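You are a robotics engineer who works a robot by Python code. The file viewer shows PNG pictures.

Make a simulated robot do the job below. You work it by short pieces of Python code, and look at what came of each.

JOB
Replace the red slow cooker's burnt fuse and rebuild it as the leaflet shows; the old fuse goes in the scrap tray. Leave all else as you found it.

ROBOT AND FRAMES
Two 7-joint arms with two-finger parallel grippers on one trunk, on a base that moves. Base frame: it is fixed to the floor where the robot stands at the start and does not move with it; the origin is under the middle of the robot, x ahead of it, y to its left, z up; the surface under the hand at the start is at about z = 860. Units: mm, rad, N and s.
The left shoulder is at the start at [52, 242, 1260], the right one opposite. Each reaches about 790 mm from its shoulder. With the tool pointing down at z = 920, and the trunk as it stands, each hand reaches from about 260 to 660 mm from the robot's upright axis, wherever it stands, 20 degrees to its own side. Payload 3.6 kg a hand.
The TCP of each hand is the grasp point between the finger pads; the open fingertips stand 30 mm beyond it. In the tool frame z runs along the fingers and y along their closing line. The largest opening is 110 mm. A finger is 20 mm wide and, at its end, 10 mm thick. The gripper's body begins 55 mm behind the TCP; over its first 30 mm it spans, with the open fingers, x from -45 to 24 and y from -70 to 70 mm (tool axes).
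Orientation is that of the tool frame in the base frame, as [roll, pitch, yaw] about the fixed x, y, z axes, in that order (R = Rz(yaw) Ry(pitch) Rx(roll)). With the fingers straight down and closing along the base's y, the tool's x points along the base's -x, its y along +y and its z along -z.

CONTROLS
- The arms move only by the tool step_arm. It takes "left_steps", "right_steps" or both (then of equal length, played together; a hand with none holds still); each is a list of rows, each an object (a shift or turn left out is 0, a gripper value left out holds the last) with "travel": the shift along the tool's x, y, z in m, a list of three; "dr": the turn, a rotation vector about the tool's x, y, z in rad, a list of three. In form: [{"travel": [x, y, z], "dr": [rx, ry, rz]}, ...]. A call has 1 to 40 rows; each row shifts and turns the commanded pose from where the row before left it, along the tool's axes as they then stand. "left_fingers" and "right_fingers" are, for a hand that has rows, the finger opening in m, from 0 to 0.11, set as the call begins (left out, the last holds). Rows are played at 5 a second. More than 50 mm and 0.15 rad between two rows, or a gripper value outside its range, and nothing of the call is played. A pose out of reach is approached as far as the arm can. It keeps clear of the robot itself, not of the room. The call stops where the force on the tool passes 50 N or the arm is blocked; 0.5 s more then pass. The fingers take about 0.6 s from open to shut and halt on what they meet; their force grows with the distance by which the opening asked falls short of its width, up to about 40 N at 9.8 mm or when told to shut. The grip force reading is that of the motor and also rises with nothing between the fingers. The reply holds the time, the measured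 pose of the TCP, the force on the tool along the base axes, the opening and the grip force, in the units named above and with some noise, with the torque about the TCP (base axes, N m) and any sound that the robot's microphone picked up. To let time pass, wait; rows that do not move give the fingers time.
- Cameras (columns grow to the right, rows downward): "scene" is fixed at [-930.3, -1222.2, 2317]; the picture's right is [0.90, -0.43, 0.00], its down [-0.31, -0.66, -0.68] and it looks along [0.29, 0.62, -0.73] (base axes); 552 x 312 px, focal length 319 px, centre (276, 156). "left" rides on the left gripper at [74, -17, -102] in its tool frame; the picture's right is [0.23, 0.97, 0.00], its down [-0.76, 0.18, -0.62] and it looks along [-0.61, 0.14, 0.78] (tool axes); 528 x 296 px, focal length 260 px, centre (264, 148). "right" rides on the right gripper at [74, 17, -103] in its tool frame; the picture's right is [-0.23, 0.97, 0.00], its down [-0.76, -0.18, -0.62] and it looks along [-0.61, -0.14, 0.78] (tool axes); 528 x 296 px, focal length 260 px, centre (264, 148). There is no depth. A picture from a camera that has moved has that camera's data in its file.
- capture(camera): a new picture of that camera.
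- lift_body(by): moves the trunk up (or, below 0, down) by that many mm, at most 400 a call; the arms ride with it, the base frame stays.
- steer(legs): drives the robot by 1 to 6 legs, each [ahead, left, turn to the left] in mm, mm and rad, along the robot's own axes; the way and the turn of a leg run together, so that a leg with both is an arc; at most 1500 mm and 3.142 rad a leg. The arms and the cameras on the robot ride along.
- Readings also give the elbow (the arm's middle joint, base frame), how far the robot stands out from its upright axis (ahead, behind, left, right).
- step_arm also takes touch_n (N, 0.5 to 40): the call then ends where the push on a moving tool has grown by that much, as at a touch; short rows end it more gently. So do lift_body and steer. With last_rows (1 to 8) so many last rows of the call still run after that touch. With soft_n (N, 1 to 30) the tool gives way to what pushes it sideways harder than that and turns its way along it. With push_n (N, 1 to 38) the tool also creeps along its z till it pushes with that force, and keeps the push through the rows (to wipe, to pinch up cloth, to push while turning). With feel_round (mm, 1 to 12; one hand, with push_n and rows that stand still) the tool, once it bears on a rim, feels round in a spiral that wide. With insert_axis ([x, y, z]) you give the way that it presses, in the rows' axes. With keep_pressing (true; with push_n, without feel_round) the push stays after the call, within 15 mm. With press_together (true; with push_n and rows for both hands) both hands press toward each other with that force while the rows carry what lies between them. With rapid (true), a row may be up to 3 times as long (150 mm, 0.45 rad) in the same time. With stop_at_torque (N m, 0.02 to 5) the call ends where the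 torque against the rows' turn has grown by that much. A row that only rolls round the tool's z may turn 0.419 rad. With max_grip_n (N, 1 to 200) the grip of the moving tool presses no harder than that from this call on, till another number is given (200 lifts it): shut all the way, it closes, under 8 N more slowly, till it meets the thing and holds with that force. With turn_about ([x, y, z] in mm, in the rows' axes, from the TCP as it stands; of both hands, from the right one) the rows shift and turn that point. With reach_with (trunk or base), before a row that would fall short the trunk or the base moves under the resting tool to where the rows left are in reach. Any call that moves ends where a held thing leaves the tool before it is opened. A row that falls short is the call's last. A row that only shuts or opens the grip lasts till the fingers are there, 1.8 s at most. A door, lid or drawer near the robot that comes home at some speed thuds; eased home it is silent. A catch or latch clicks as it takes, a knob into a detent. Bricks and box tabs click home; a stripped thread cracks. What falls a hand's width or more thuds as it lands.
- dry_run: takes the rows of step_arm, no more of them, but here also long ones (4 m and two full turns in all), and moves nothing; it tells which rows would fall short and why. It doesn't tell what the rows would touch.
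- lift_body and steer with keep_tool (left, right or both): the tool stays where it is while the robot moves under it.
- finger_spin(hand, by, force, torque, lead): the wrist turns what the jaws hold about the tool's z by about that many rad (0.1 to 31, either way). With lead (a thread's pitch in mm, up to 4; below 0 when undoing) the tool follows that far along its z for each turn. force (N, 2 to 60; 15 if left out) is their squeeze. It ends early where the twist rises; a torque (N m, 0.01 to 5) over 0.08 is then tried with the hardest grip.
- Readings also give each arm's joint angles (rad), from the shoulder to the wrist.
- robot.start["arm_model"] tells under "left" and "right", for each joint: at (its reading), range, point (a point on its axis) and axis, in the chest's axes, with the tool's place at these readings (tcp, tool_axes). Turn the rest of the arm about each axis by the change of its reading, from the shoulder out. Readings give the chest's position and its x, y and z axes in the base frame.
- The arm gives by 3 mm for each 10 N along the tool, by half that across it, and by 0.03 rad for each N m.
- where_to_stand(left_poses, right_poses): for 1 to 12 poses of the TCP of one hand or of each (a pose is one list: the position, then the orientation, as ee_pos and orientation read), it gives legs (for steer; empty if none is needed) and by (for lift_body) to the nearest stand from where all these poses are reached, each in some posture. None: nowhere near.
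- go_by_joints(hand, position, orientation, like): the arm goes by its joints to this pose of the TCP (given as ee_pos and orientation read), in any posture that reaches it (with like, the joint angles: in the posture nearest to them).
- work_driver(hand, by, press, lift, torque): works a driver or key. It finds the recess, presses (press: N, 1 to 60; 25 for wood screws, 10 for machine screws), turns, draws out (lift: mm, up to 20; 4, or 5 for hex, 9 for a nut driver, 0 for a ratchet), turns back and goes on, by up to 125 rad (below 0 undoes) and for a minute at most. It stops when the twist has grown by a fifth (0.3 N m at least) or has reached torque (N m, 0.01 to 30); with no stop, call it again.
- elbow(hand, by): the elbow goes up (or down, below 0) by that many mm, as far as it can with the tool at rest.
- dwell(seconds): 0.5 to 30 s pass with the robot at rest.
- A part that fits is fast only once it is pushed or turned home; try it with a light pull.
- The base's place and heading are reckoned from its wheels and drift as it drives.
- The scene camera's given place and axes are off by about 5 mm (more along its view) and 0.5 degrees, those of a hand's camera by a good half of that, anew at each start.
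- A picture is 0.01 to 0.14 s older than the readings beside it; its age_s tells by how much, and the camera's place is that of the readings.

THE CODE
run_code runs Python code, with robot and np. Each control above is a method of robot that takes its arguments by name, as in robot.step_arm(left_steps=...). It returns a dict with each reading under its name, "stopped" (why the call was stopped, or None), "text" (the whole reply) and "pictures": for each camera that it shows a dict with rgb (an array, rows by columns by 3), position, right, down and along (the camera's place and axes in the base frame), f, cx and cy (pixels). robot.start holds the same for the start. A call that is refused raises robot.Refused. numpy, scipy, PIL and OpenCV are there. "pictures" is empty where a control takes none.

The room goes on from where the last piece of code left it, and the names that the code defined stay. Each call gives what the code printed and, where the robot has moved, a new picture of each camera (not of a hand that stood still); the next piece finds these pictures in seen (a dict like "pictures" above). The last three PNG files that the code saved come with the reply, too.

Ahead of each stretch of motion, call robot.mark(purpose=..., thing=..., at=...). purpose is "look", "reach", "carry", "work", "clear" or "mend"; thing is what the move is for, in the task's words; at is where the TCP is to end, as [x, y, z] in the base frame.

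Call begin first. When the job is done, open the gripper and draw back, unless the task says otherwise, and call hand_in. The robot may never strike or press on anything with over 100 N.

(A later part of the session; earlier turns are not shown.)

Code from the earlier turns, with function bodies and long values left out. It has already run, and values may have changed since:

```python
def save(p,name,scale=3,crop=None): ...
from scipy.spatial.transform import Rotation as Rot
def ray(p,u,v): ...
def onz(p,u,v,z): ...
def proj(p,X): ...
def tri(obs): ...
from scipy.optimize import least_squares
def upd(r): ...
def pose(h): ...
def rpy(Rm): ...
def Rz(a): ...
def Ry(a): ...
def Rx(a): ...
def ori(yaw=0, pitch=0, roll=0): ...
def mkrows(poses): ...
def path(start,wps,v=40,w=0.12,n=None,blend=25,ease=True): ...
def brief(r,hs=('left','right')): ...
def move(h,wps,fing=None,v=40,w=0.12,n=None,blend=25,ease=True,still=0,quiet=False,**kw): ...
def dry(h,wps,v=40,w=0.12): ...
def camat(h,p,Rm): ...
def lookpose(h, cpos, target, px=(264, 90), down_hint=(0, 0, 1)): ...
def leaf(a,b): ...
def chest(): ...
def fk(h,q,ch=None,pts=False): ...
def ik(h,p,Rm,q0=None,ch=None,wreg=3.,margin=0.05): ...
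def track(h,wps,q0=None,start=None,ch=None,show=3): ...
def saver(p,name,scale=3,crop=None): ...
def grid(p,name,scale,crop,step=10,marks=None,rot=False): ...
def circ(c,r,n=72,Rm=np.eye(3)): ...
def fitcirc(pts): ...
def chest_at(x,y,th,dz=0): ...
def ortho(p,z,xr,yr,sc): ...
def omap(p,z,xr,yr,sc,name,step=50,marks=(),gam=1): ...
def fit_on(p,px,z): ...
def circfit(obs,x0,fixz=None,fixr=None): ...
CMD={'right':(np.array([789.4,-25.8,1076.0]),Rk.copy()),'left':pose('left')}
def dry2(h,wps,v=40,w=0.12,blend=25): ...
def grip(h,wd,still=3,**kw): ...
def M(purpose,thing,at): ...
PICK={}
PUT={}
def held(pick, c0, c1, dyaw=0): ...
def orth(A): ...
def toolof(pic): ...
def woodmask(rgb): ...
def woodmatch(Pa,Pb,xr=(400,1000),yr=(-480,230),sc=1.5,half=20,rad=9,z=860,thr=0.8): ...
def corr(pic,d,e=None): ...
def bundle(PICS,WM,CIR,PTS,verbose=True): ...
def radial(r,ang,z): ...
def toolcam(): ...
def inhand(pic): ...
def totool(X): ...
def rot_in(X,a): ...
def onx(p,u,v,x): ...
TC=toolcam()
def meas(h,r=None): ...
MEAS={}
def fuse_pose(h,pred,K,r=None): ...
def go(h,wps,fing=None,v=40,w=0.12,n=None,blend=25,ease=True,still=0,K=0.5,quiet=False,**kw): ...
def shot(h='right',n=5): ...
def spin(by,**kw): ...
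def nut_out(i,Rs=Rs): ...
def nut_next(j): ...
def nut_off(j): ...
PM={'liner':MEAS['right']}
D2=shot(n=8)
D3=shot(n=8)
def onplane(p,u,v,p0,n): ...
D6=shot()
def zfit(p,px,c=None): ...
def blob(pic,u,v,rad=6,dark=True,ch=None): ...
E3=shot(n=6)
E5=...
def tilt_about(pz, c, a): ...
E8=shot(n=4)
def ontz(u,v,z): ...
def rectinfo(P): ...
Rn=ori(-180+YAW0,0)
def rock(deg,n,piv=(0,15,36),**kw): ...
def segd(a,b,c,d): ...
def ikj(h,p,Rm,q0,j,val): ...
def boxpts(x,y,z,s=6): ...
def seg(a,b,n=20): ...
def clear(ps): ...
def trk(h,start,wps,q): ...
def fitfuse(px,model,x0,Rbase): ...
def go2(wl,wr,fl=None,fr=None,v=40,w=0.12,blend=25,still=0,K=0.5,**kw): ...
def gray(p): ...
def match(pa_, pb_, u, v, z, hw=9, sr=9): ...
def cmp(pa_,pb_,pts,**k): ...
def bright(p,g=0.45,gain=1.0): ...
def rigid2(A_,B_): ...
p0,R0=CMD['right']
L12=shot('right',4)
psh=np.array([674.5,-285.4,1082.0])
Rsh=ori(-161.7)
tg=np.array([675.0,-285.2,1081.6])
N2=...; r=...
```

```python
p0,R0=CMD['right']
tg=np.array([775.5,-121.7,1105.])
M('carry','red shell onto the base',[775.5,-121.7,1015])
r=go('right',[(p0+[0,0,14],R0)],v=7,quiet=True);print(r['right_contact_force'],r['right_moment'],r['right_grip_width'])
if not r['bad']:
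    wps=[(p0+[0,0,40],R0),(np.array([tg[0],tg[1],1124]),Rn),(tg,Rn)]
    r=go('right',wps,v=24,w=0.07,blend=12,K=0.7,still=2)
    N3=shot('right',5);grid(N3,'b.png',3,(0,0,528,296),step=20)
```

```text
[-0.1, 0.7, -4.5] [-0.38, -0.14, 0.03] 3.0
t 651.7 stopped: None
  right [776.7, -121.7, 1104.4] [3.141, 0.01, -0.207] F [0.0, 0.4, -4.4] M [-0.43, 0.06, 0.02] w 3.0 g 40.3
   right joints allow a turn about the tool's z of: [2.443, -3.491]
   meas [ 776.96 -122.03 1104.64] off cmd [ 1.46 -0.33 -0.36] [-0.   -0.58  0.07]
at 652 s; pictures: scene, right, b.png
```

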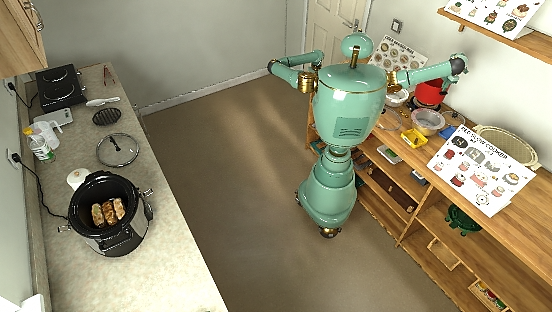

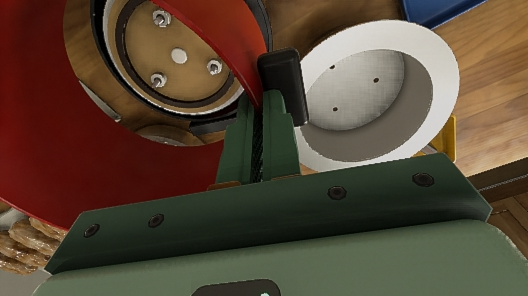

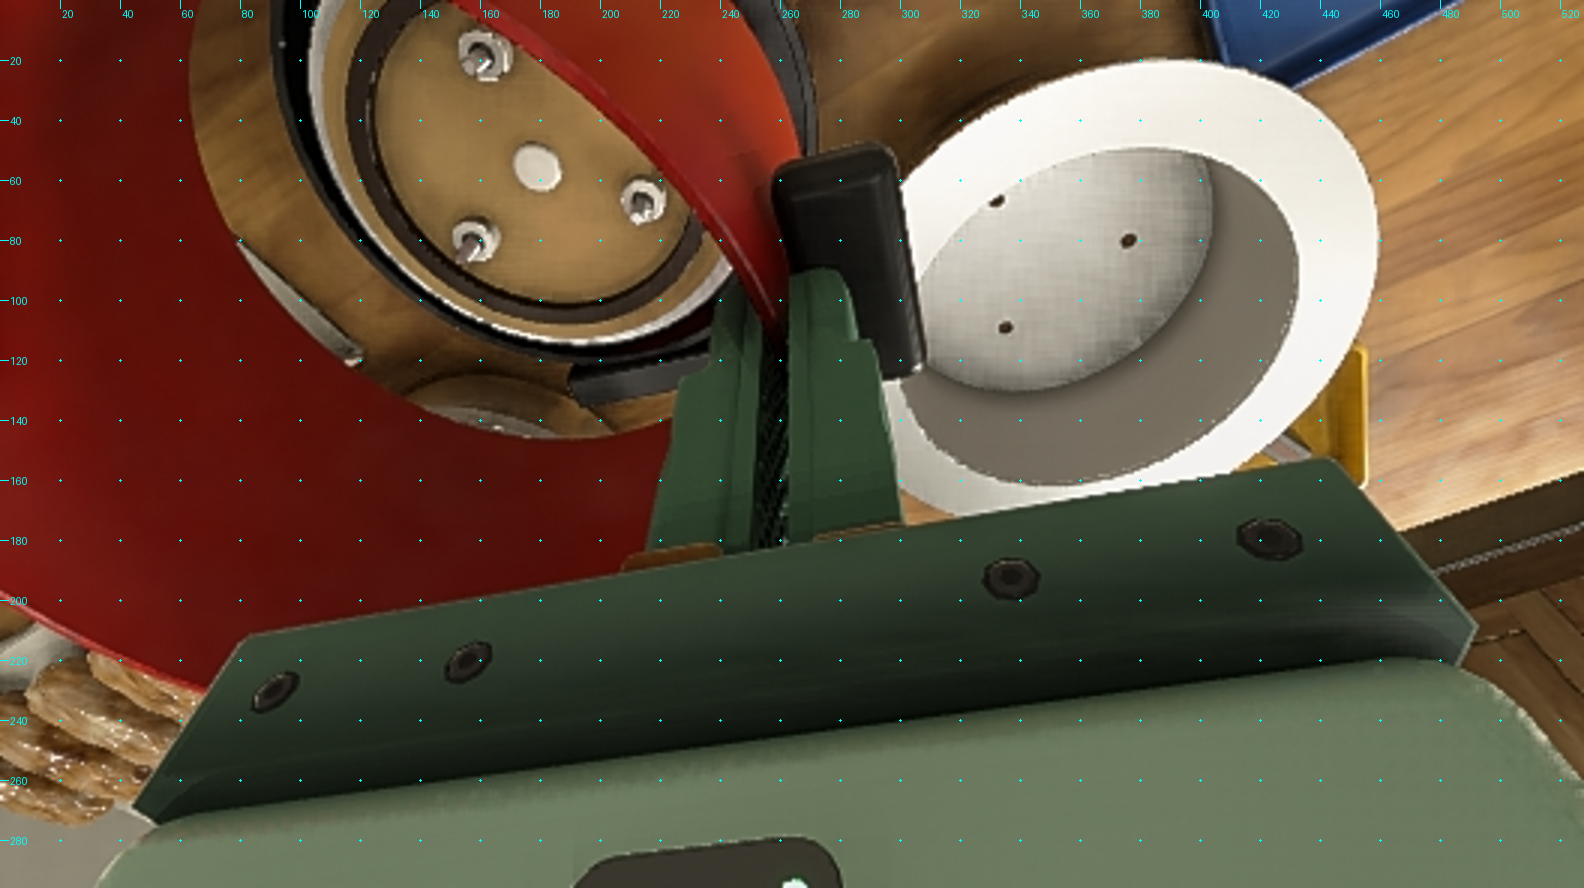

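```python
from scipy.ndimage import map_coordinates
def redness(p):
    a=np.asarray(p['rgb']).astype(float)+6;return (a[...,0]-a[...,1])/(a[...,0]+a[...,1])
def edgepts(img,cam,P_,sr=4,sign=0):
    uv=np.array([proj(cam,X) for X in P_]);t=np.gradient(uv,axis=0);nn=np.c_[-t[:,1],t[:,0]];nn/=np.linalg.norm(nn,axis=1)[:,None]
    out=[];s_=np.arange(-sr,sr+.01,.25)
    for q,n_ in zip(uv,nn):
        if not(2<q[0]<526 and 2<q[1]<294): continue
        L_=q+s_[:,None]*n_;g=map_coordinates(img,[L_[:,1]-.5,L_[:,0]-.5],order=1,mode='nearest');d=g[6:]-g[:-6];d=np.abs(d) if sign==0 else d*sign
        i=d.argmax();lo,hi=max(0,i-4),min(len(d),i+5);w_=np.clip(d[lo:hi]-0.5*d[i],0,None)
        if w_.sum()>0: out.append(q+n_*np.sum(w_*s_[3:-3][lo:hi])/w_.sum())
    return np.array(out)
def ring(c,r_,a0,a1,n=40,R_=np.eye(3)):
    t=np.radians(np.linspace(a0,a1,n));return np.array(c)+(np.c_[r_*np.cos(t),r_*np.sin(t),0*t])@R_.T
def fitring(uv,r_,z,x0=(0,-96),R_=np.eye(3),free=False):
    def f(x):
        c=np.array([x[0],x[1],x[2] if free else z]);out=[]
        for u,v in uv:
            o,d=ray(TC,u,v);n_=R_[:,2];X=o+d*((c-o)@n_)/(d@n_);out.append(np.linalg.norm(X-c)-r_)
        return np.array(out)
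    s=least_squares(f,list(x0)+([z] if free else []),loss='soft_l1',f_scale=0.4);return s.x,np.median(np.abs(s.fun))
for nm,pic in (('N2',N2),('N3',N3),('E5',E5)):
    im=redness(pic)
    uv=edgepts(im,TC,ring([0,-96,141],95.5,-75,-215,50));uv=uv[(uv[:,0]<220)&(uv[:,1]>2)]
    uo=edgepts(im,TC,ring([0,-96,141],98,40,72,14),sr=4)
    print(nm,len(uv),'foot',fitring(uv,95.5,141),fitring(uv,95.5,141,free=True),'outer',np.mean([np.linalg.norm(ontz(u,v,141)[:2]-fitring(uv,95.5,141)[0]) for u,v in uo]))
    if nm=='N3': UV=uv;UO=uo
mk=[onz(N3,u,v,900) for u,v in np.vstack([UV,UO])];grid(N3,'a.png',5,(40,0,310,170),step=20,marks=[np.array(mk)])
```

```text
N2 42 foot (array([ -0.27, -96.98]), np.float64(0.18470844412101428)) (array([  0.41, -96.06, 139.85]), np.float64(0.14691401163702977)) outer 98.47433266227047
N3 42 foot (array([  0.43, -94.78]), np.float64(0.1543971818839296)) (array([  1.04, -94.02, 140.01]), np.float64(0.16621608043796954)) outer 98.60731382251856
E5 42 foot (array([ -0.4 , -96.69]), np.float64(0.3094289720926966)) (array([  0.21, -95.94, 140.05]), np.float64(0.3148306828258782)) outer 100.47353575039563
at 652 s; pictures: a.png
```

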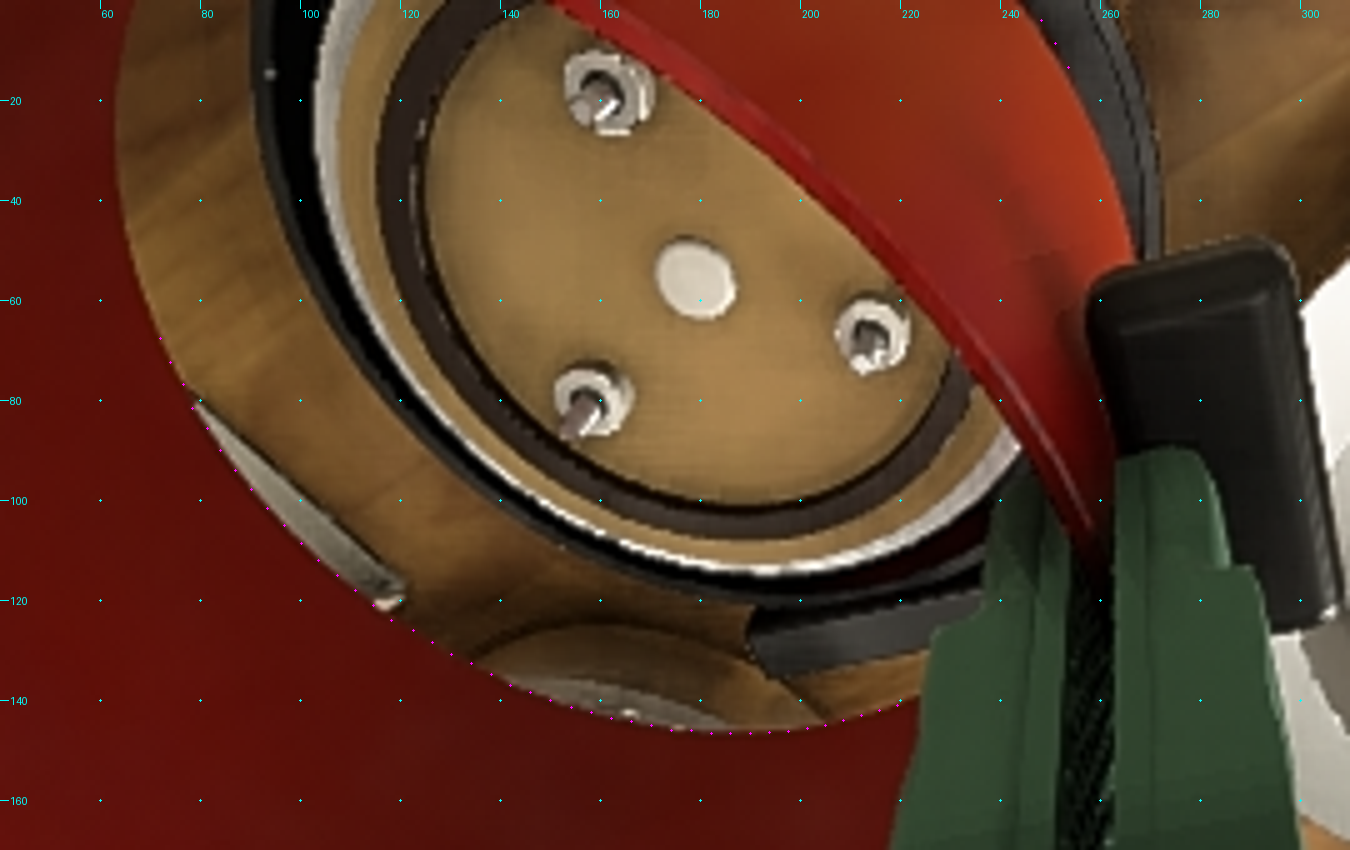

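```python
G0=np.array([0,0,20.]);C0=np.array([0.41,-96.06,139.85])
def fitshell(uv):
    def f(x):
        Q=Rx(x[0])@Ry(x[1])@Rz(x[2]);c=G0+Q@(C0-G0);n_=Q[:,2];out=[]
        for u,v in uv:
            o,d=ray(TC,u,v);X=o+d*((c-o)@n_)/(d@n_);out.append(np.linalg.norm(X-c)-95.5)
        return np.r_[out,0.3*x[2]]
    s=least_squares(f,[0,0,0],loss='soft_l1',f_scale=0.4);Q=Rx(s.x[0])@Ry(s.x[1])@Rz(s.x[2]);return s.x,Q,G0+Q@(C0-G0),np.median(np.abs(s.fun))
x,Q,cf,e=fitshell(UV);print(x,cf,e)
bb=np.array([onz(N3,u,v,925.5) for u,v in((161.8,18.4),(159,80.3),(214.4,67.2))]);print(bb,bb.mean(0),[np.linalg.norm(bb[i]-bb[i-1]) for i in range(3)],onz(N3,179.2,55.6,921.5))
# base rim outer top edge
g=gray(N3);c0=np.r_[bb.mean(0)[:2],895]
uv=edgepts(g,N3,ring(c0,104.3,55,150,30),sr=2.5)
W=np.array([onz(N3,u,v,895) for u,v in uv]);print(np.round(np.linalg.norm(W[:,:2]-c0[:2],axis=1),1))
bL=np.array([onz(L12,u,v,925.5) for u,v in((363.3,5.7),(276.3,77),(361.5,103.5))]);print(bL.mean(0))
pt,Rt_=N3['tool'];print('foot now',pt+Rt_@cf,'axis',Rt_@Q[:,2])
```

```text
[-0.44  0.23 -0.31] [  0.38 -95.13 140.59] 0.14913076160299
[[834.74 -36.61 925.5 ]
 [783.04   9.24 925.5 ]
 [768.98 -57.67 925.5 ]] [795.59 -28.35 925.5 ] [np.float64(69.04622216045868), np.float64(69.10019862690555), np.float64(68.37462116956769)] [795.89 -27.89 921.5 ]
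[105.1 104.9 104.7 105.1 104.8 104.6 104.6 104.7 104.7 104.7 104.6 104.5 104.8 104.4 105.  101.5 101.5 101.6 101.4 101.8 101.4 101.9 103.5 101.3 101.6 103.7 103.9 101.3 104.2 104.4]
[795.8  -28.32 925.5 ]
foot now [795.5  -28.73 964.05] axis [-0.01 -0.01 -1.  ]
at 652 s; pictures: none, as the robot has not moved
```

```python
def align(a,b):
    a=a/np.linalg.norm(a);b=b/np.linalg.norm(b);v_=np.cross(a,b);s_=np.linalg.norm(v_)
    return np.eye(3) if s_<1e-9 else Rot.from_rotvec(v_/s_*np.arctan2(s_,a@b)).as_matrix()
AXN=np.array([795.7,-28.2])
R1_=align(Rt_@Q[:,2],np.array([0,0,-1.]))@Rt_
hov=np.r_[AXN,904]-R1_@cf;print(hov,np.degrees(Rot.from_matrix(Rn.T@R1_).as_rotvec()))
CMD['right']=MEAS['right']
r=go('right',[(hov+[0,0,40],R1_),(hov,R1_)],v=11,blend=8,still=2)
N4=shot('right',5);grid(N4,'b.png',4,(0,0,330,200),step=20)
```

```text
[ 776.1  -122.4  1043.85] [ 0.44 -0.23  0.07]
t 653.8 stopped: None
  right [775.8, -120.5, 1043.6] [-3.133, -0.005, -0.207] F [0.7, 0.3, -4.7] M [-0.4, 0.09, -0.03] w 3.0 g 40.1
   right joints allow a turn about the tool's z of: [2.443, -3.491]
   meas [ 775.7  -120.56 1044.17] off cmd [-0.41  1.83  0.32] [-0.01  0.52  0.02]
at 654 s; pictures: scene, right, b.png
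```

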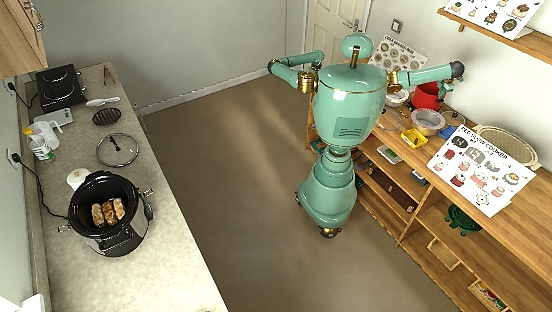

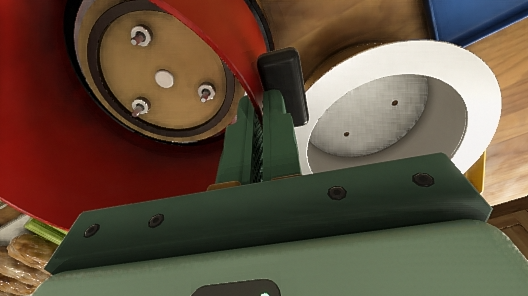

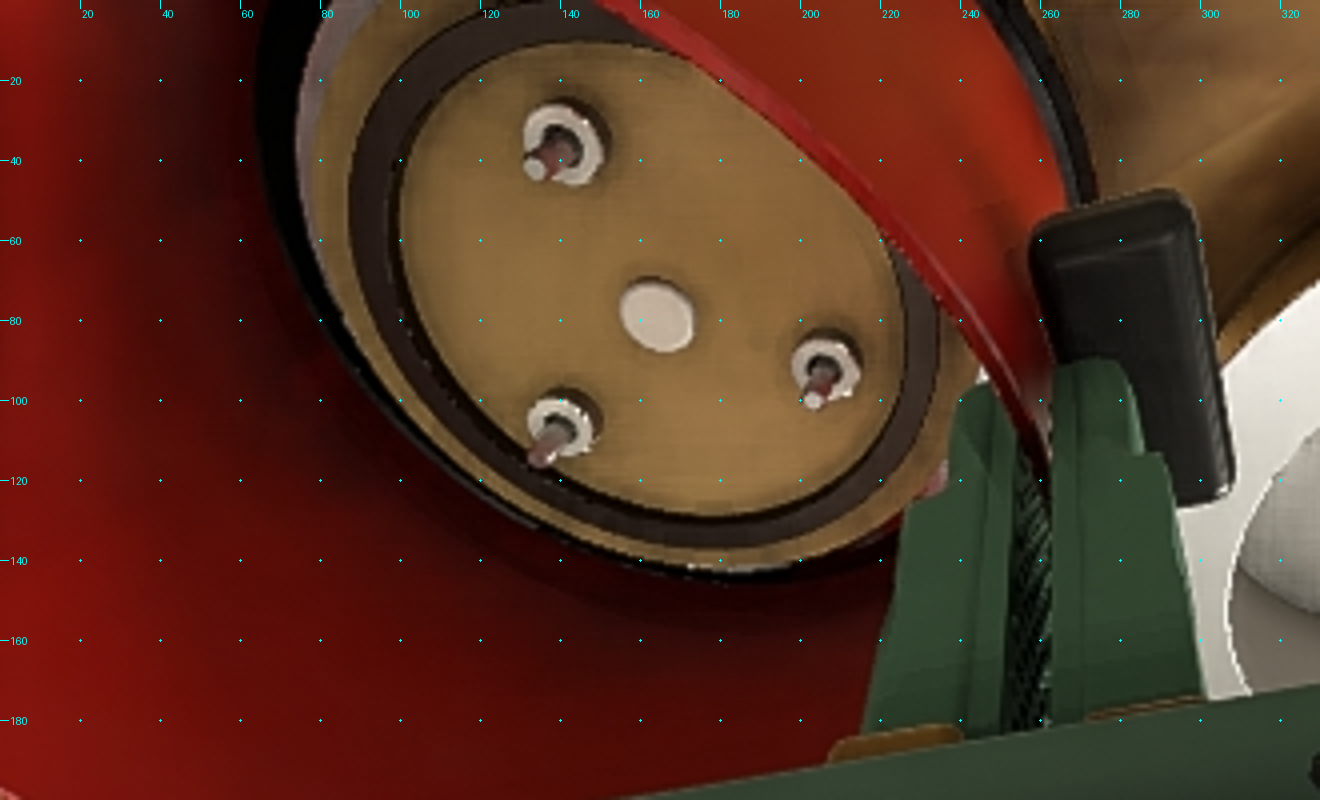

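```python
bb=np.array([onz(N4,u,v,925.5) for u,v in((140.8,35.8),(139.8,106.4),(206.3,92))]);print(bb.mean(0),[np.linalg.norm(bb[i]-bb[i-1]) for i in range(3)],onz(N4,164.2,79,921.5))
ss=np.array([onz(N4,u,v,941.2) for u,v in((133.5,42.2),(134.4,114.7),(203.3,100.2))]);print('studs',ss.mean(0))
uv=edgepts(redness(N4),TC,ring(cf,95.5,-75,-140,30));uv=uv[(uv[:,0]<120)&(uv[:,1]>2)];print(np.round([np.linalg.norm(ontz(u,v,140.6-0.008*(ontz(u,v,140.6)[1]+95))[:2]-cf[:2]) for u,v in uv],1))
pt,Rt_=N4['tool'];print('foot now',pt+Rt_@cf,'axis',np.degrees(Rt_@Q[:,2]))
```

```text
[795.88 -26.51 925.5 ] [np.float64(69.55612622026146), np.float64(69.55669280555962), np.float64(69.9367788878385)] [795.51 -26.17 921.5 ]
studs [795.38 -26.67 941.2 ]
[94.7 94.7 94.7 94.7 94.9 94.7 94.6 94.9 95.1 94.8 95.  94.9 95.2 95.1 95.1 95.1 95.  95.2 95.3 95.5]
foot now [796.57 -26.65 904.32] axis [  0.51  -0.11 -57.29]
at 654 s; pictures: none, as the robot has not moved
```

```python
R2_=align(Rt_@Q[:,2],np.array([0,0,-1.]))@Rt_
cc=np.array([795.8,-26.3]);CMD['right']=MEAS['right']
r=go('right',[(np.r_[cc,899]-R2_@cf,R2_),(np.r_[cc,872]-R2_@cf,R2_)],v=3,w=0.02,blend=0,ease=False,touch_n=6)
N5=shot('right',4);grid(N5,'b.png',4,(0,0,330,200),step=20);grid(E3,'a.png',4,(0,0,330,200),step=20)
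```

```text
t 656.6 stopped: stopped in row 11 (right hand): the force on the tool changed by as much as was asked; the commanded pose now lies on the row's line, as far along as the tool got
  right [777.3, -121.8, 1016.5] [-3.135, 0.0, -0.207] F [-1.1, -1.0, -3.1] M [-0.34, 0.05, -0.04] w 3.0 g 39.8
   right joints allow a turn about the tool's z of: [2.443, -3.491] | stopped in row 11 (right hand): the force on the tool changed by as much as was asked; the commanded pose now lies on the row's line, as far along as the tool got
   meas [ 777.2  -121.01 1015.92] off cmd [ 1.03 -0.52  4.07] [-0.04  0.19  0.03]
at 657 s; pictures: scene, right, b.png, a.png
```

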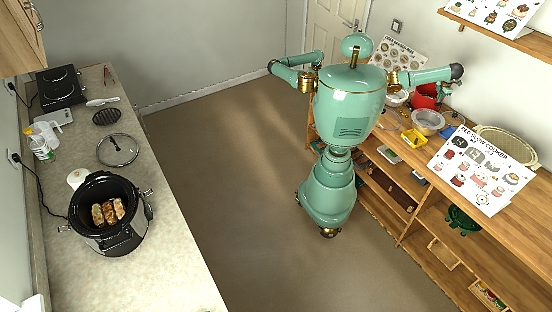

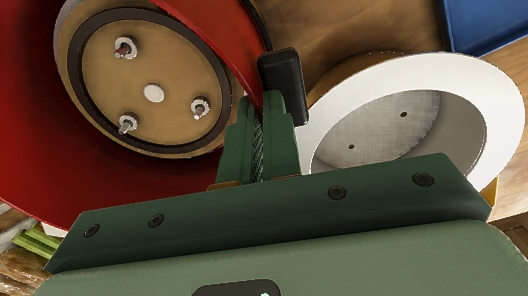

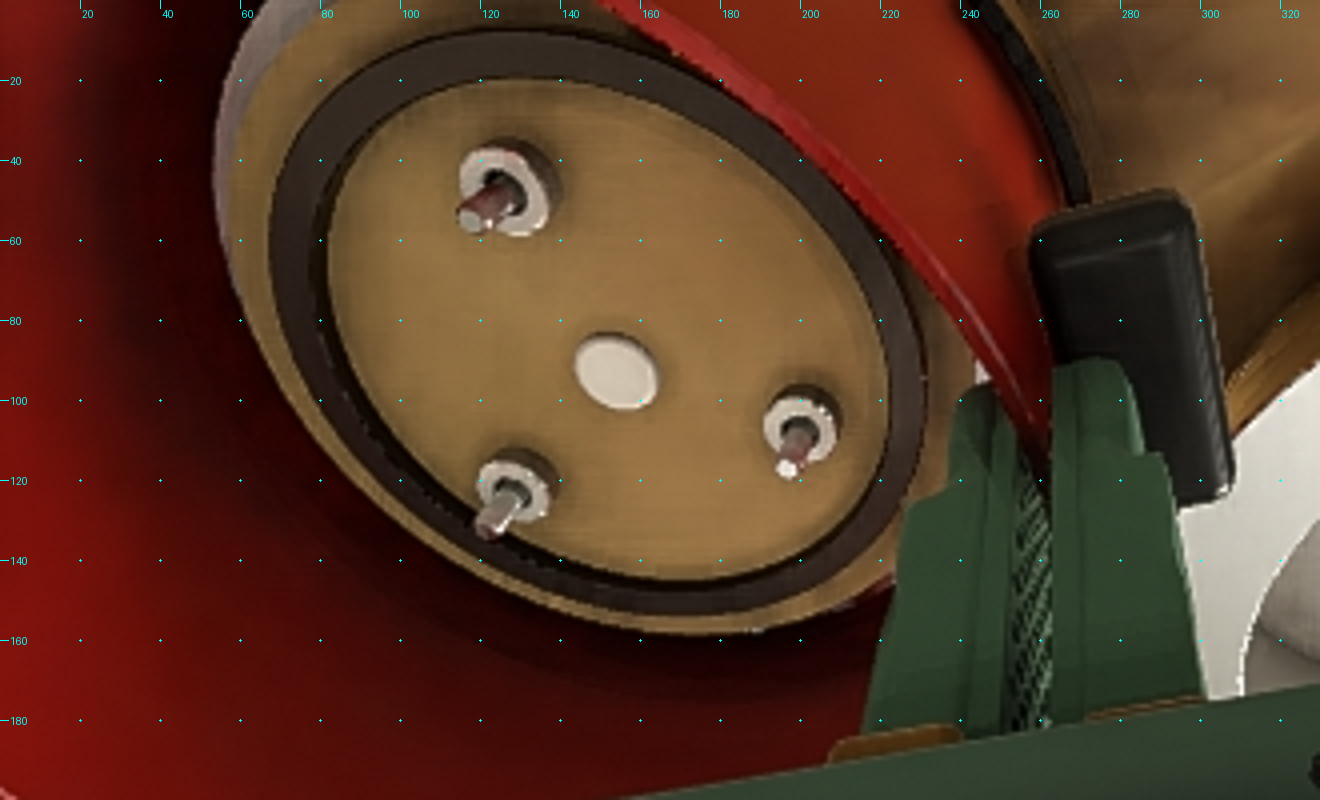

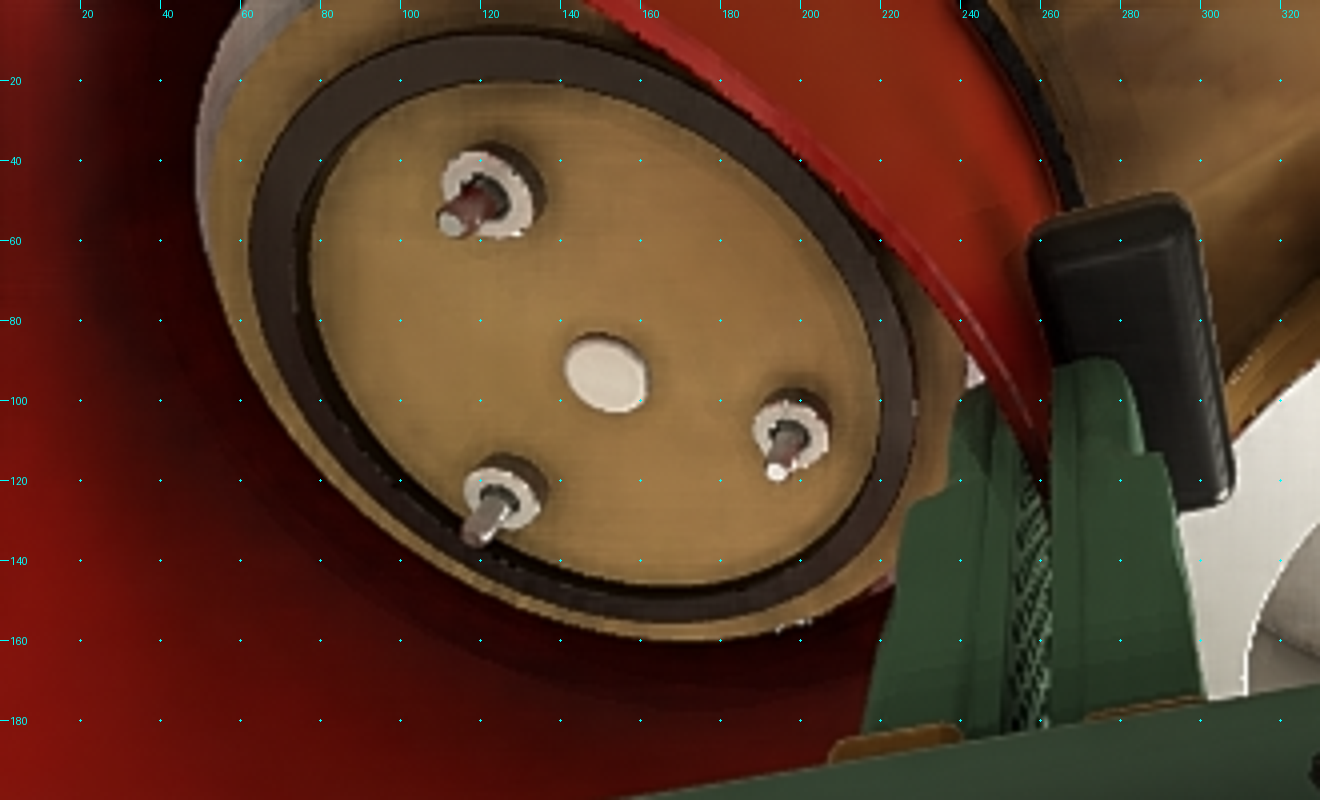

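```python
p0,R0=CMD['right']
r=go('right',[(p0+[0,0,-1.2],R0)],n=1,still=1,quiet=True);print(r['right_contact_force'],r['right_moment'],MEAS['right'][0])
p0,R0=CMD['right']
M('clear','red shell',p0+[0,0,40])
r=grip('right',24,still=3,quiet=True)
r=go('right',[(p0+[0,0,40],R0)],v=20,quiet=True,K=0.7)
N6=shot('right',4)
pli,Rli=PUT['liner'];print(pli,np.degrees(Rot.from_matrix(Rsh.T@Rli).as_rotvec()))
for n_ in ('D1','D2','D3','D4','D5','D6'): print(n_,globals()[n_]['tool'][0],np.degrees(Rot.from_matrix(Rn.T@globals()[n_]['tool'][1]).as_rotvec()))
if not r['bad']:
    M('reach','liner',pli)
    wps=[(p0+[-14,-35,44],ori(-186)),(pli+[8,18,60],Rsh),(pli+[0,0,28],Rsh)]
    r=go('right',wps,fing=50,v=34,blend=18,still=1,K=0.7)
    N7=shot('right',4)
    grid(N6,'a.png',3,(0,0,528,296),step=20);grid(N7,'b.png',3,(0,0,528,296),step=20);grid(D6,'c.png',3,(0,0,528,296),step=20)
```

```text
[0.2, 0.4, -2.8] [-0.36, 0.03, 0.01] [ 777.28 -121.24 1015.86]
[ 674.08 -282.38  958.29] [ 1.62 -0.01 -0.21]
D1 [ 775.75 -116.25 1073.26] [-0.02 -0.15  0.1 ]
D2 [ 777.55 -117.07 1026.82] [-0.02 -0.05 -0.21]
D3 [ 778.3  -116.19 1045.33] [-0.75 -0.15 -0.14]
D4 [ 675.54 -284.76 1021.09] [ -0.42   0.23 -29.83]
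D5 [ 674.1  -282.37  958.48] [  1.57  -0.42 -30.32]
D6 [ 674.05 -282.72  957.88] [  1.6   -0.44 -30.31]
t 661.5 stopped: None
  right [673.2, -282.9, 985.8] [-3.134, 0.002, 0.318] F [0.1, 0.4, 0.2] M [-0.01, 0.02, 0.02] w 50.0 g 0.1
   right joints allow a turn about the tool's z of: [5.061, -2.793]
   meas [ 673.54 -282.85  986.2 ] off cmd [-0.54 -0.47 -0.09] [ 0.43 -0.12  0.06]
at 662 s; pictures: scene, right, a.png, b.png, c.png
```

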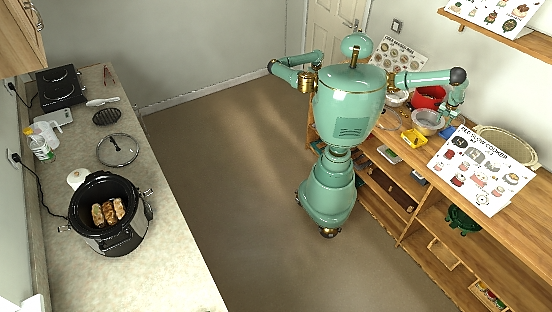

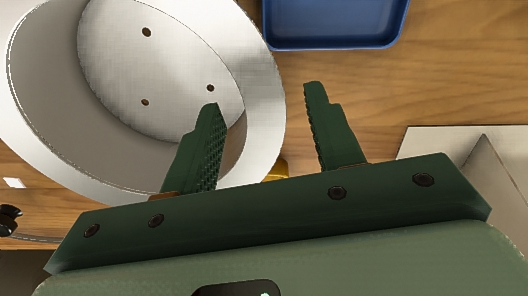

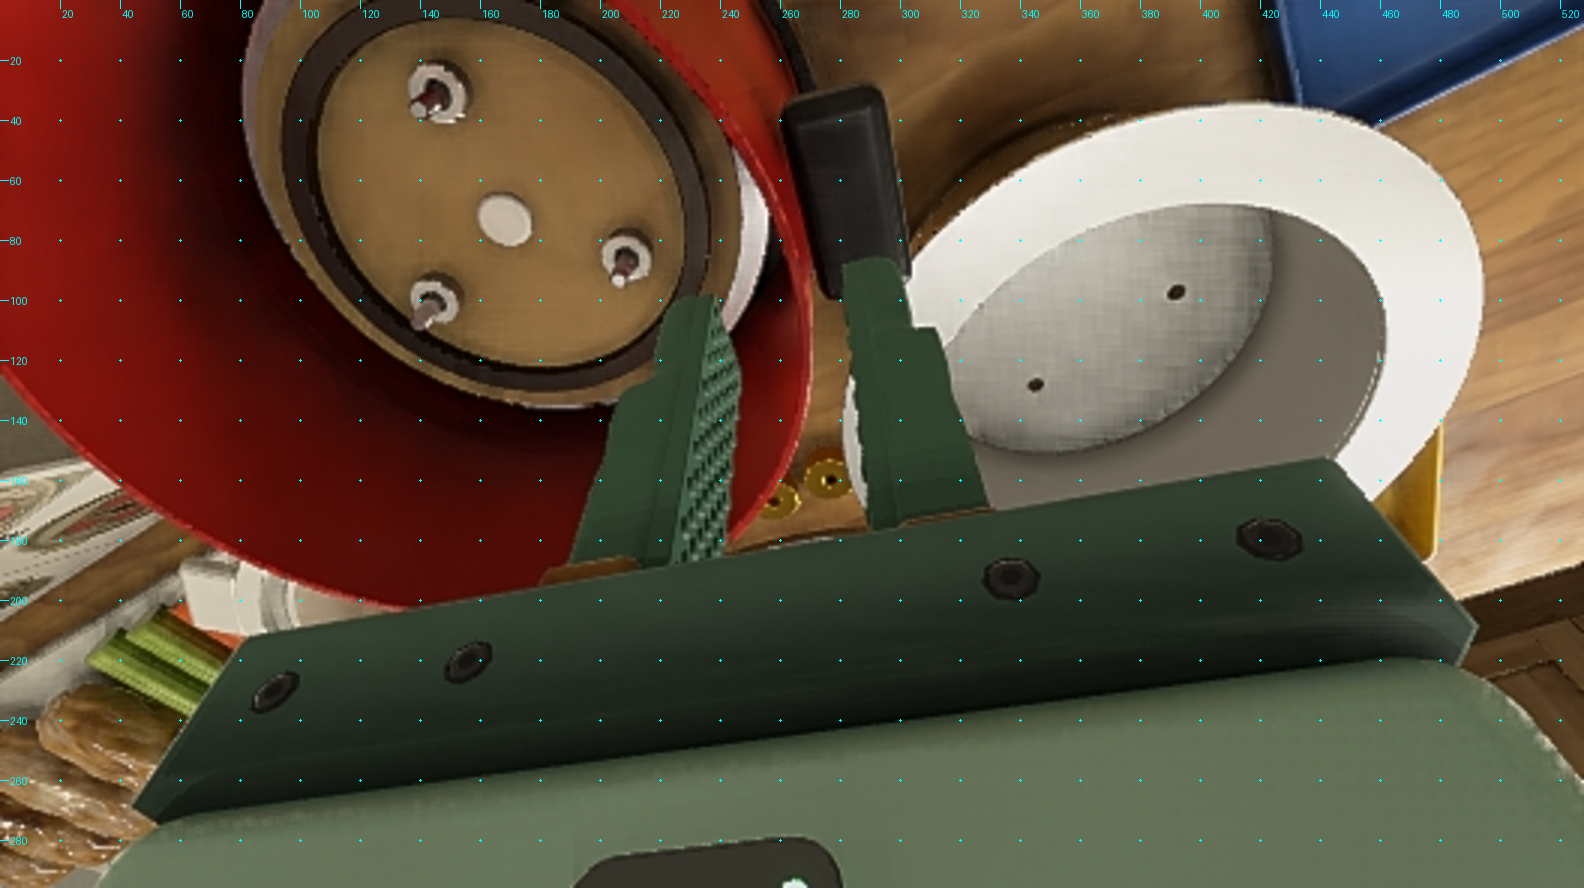

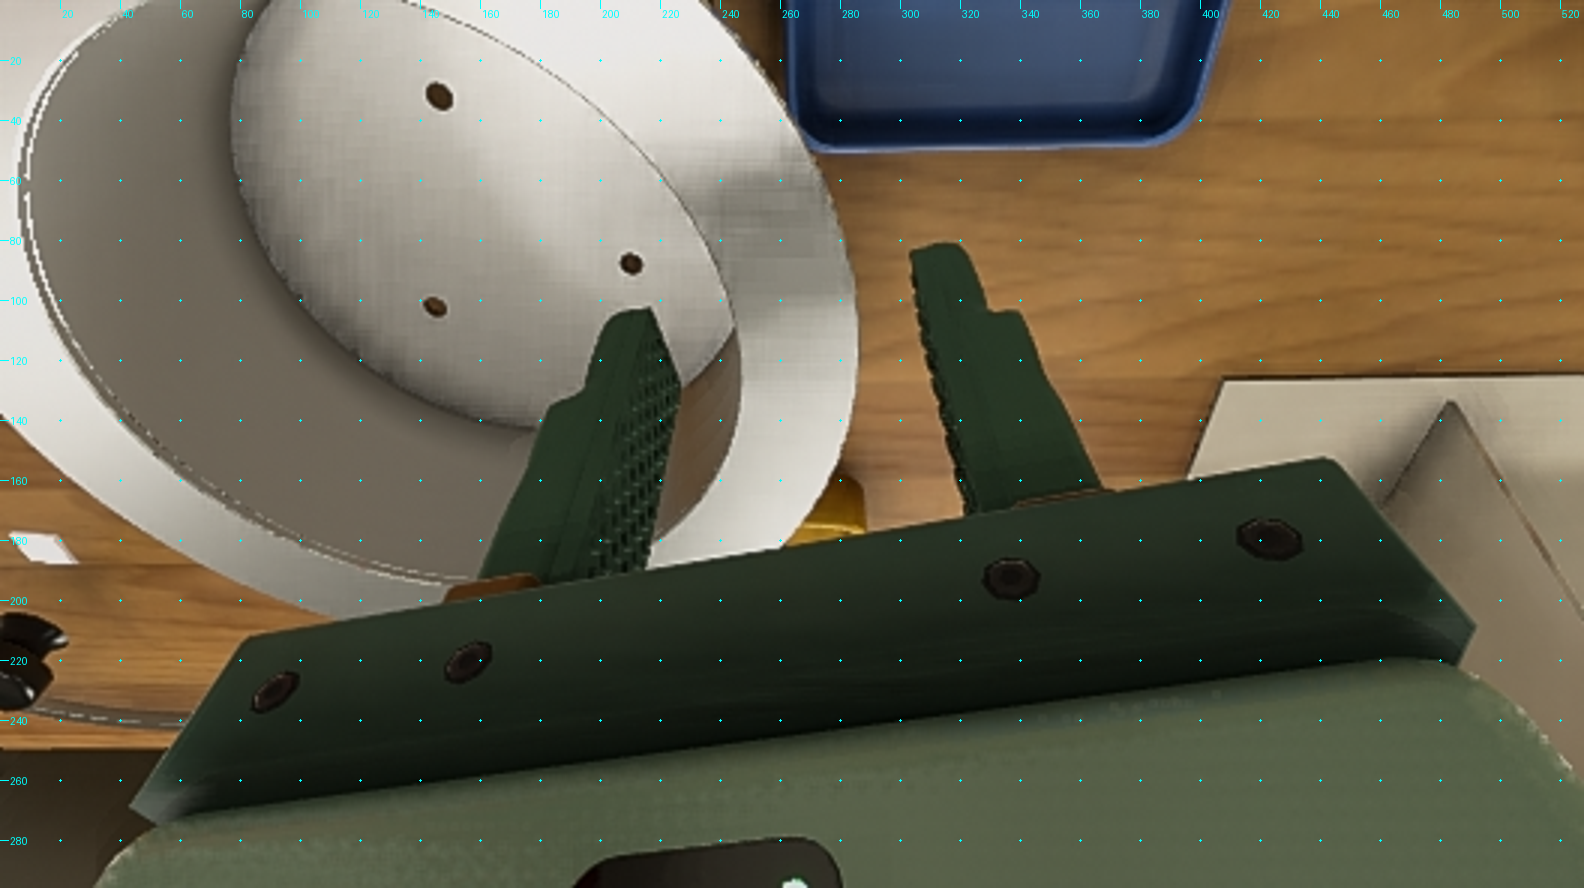

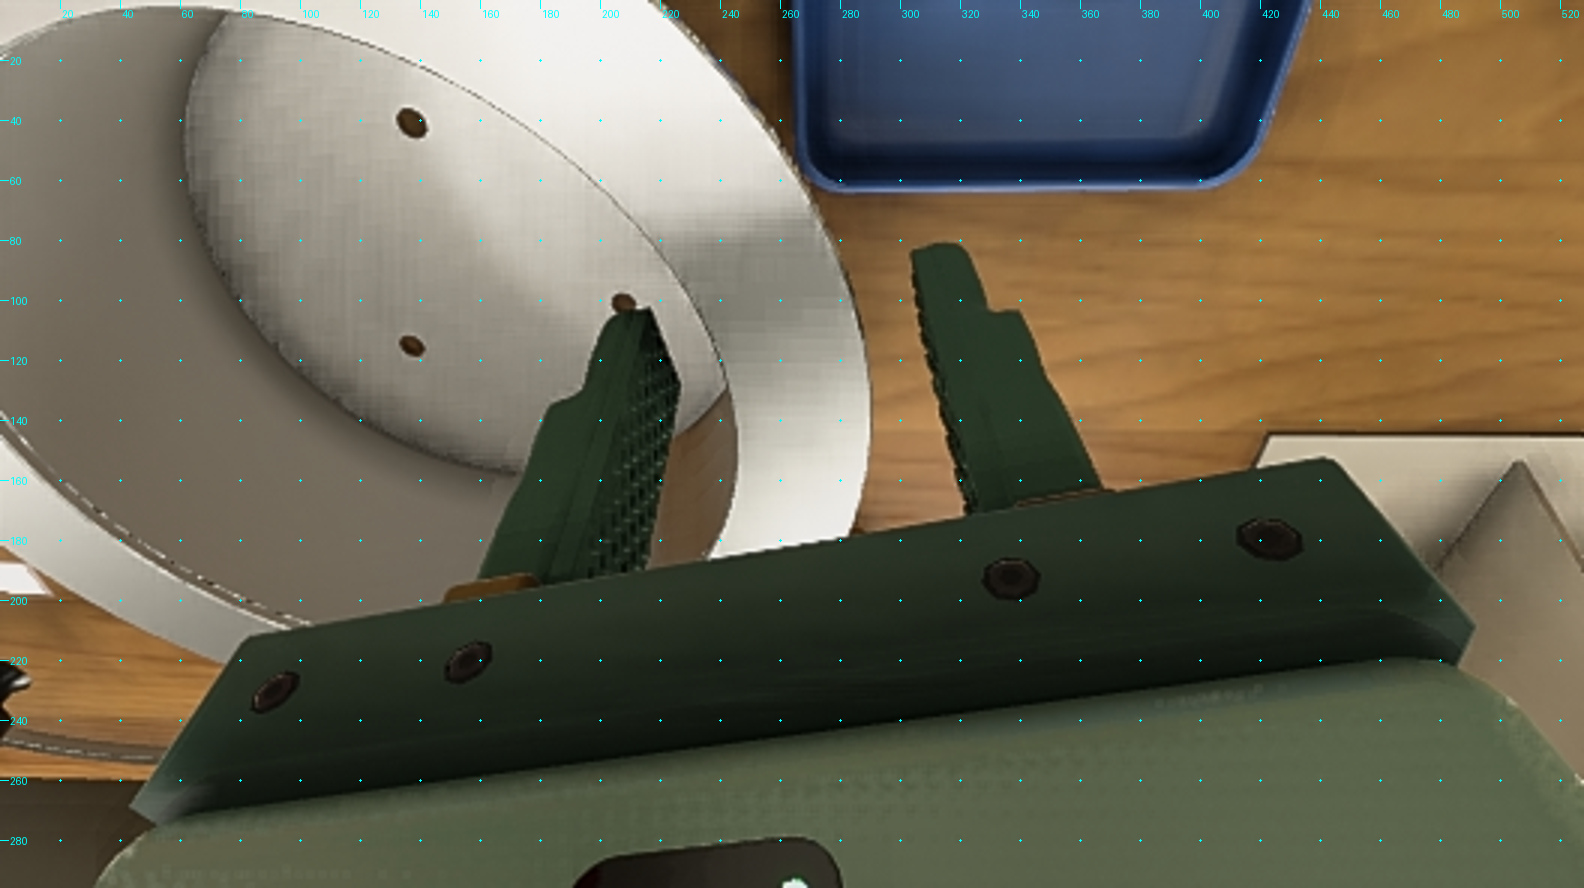

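```python
ss=np.array([onz(N6,u,v,941.2) for u,v in((139.3,36.5),(139.7,107.5),(206,93.3))]);print('studs',ss,ss.mean(0))
c0=np.r_[ss.mean(0)[:2],1006]
uv=edgepts(redness(N6),N6,ring(c0,98,100,200,25),sr=4);uv=uv[(uv[:,1]>120)&(uv[:,1]<200)&(uv[:,0]<130)]
u2=edgepts(redness(N6),N6,ring(c0,98,215,245,8),sr=5)
W=np.array([onz(N6,u,v,1006) for u,v in np.vstack([uv,u2])]);print(np.round(np.linalg.norm(W[:,:2]-c0[:2],axis=1),1),np.round(np.degrees(np.arctan2(W[:,1]-c0[1],W[:,0]-c0[0]))))
hp=[blob(N7,u,v) for u,v in((146.3,32),(144.7,102),(210.3,87.8))];print(hp)
for z in (861.5,863,864.5):
    hh=np.array([onz(N7,u,v,z) for u,v in((146.3,32),(144.7,102),(210.3,87.8))]);c_=hh.mean(0)
    print(z,c_,np.linalg.norm(hh-c_,axis=1),np.degrees(np.arctan2(hh[:,1]-c_[1],hh[:,0]-c_[0])))
grid(D2,'a.png',4,(40,0,330,200),step=20);grid(D3,'b.png',4,(40,0,330,200),step=20)
```

```text
studs [[835.46 -35.58 941.2 ]
 [784.05   9.81 941.2 ]
 [769.6  -57.07 941.2 ]] [796.37 -27.61 941.2 ]
[96.2 95.4 97.4 95.8 96.8 95.9 95.1 95.1 97.2 97.1 99.  96.8 97.1 96.7 96.7 96.8] [ 100.  104.  108.  112.  117.  121.  125.  129. -145. -141. -137. -132. -128. -124. -119. -115.]
[(np.float64(146.50110350692475), np.float64(32.26402162468616)), (np.float64(145.12671130208852), np.float64(102.4570050964325)), (np.float64(210.50194428507677), np.float64(88.04325237457768))]
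861.5 [ 644.7  -194.48  861.5 ] [40.12 40.21 40.3 ] [  18.1   137.87 -101.91]
863 [ 645.39 -195.02  863.  ] [39.86 39.95 40.04] [  18.1   137.87 -101.91]
864.5 [ 646.08 -195.55  864.5 ] [39.6  39.69 39.78] [  18.1   137.87 -101.91]
at 662 s; pictures: a.png, b.png
```

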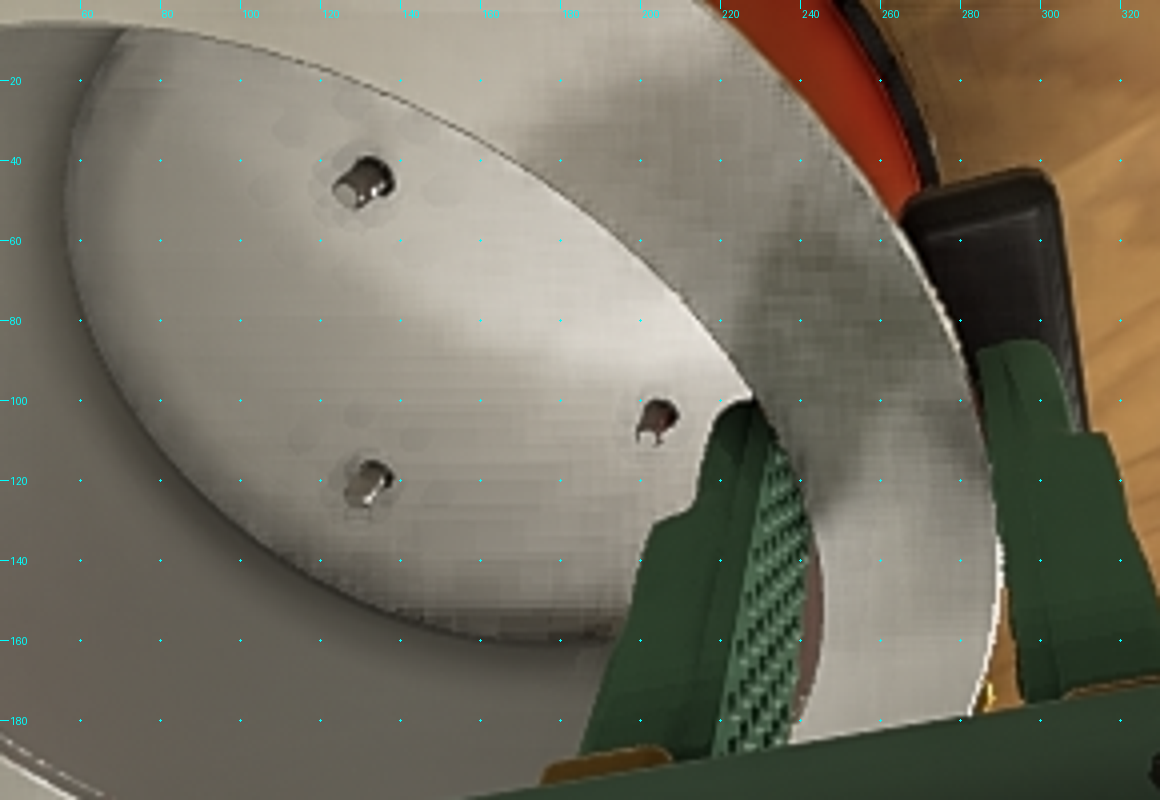

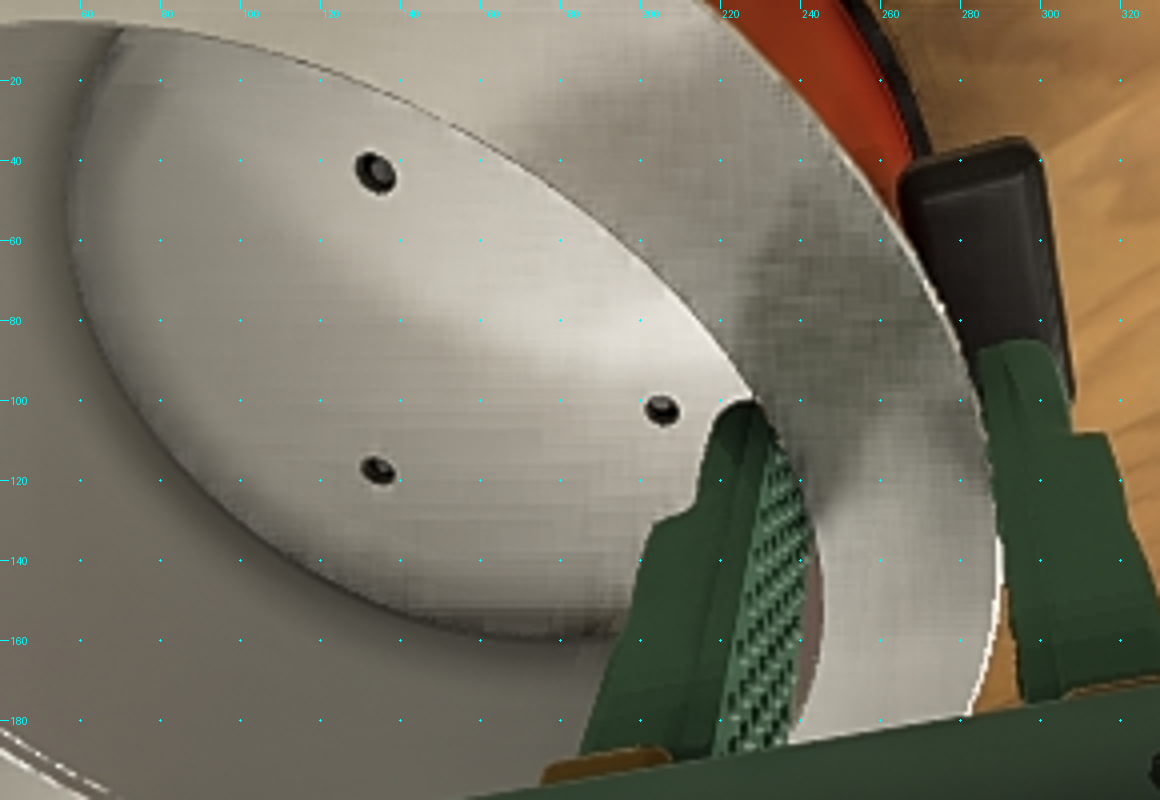

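```python
Rli=ori(-162.0);tg=np.array([645.2,-194.9,958.2])+92.2*Rli[:,1];print(tg)
CMD['right']=MEAS['right']
r=go('right',[(tg,Rli)],v=8,touch_n=4,still=1)
if not r['bad']:
    r=grip('right',0,still=4)
    N8=shot('right',4);grid(N8,'b.png',4,(40,0,330,200),step=20)
```

```text
[ 673.69 -282.59  958.2 ]
t 663.2 stopped: None
  right [673.0, -282.0, 957.2] [3.138, 0.003, 0.32] F [0.5, -0.8, 0.1] M [0.01, -0.02, 0.0] w 50.0 g 0.0
   right joints allow a turn about the tool's z of: [5.061, -2.967]
   meas [ 673.85 -282.78  957.41] off cmd [ 0.16 -0.19 -0.79] [-0.21 -0.16 -0.29]
t 664.4 stopped: None
  right [673.4, -282.3, 957.2] [3.138, 0.003, 0.322] F [-0.2, 0.5, -0.5] M [-0.03, -0.03, 0.02] w 28.3 g 40.1
   right joints allow a turn about the tool's z of: [5.061, -2.967]
   meas [ 674.01 -282.97  957.42] off cmd [ 0.24 -0.29 -0.39] [-0.16 -0.1  -0.27]
at 664 s; pictures: scene, right, b.png
```

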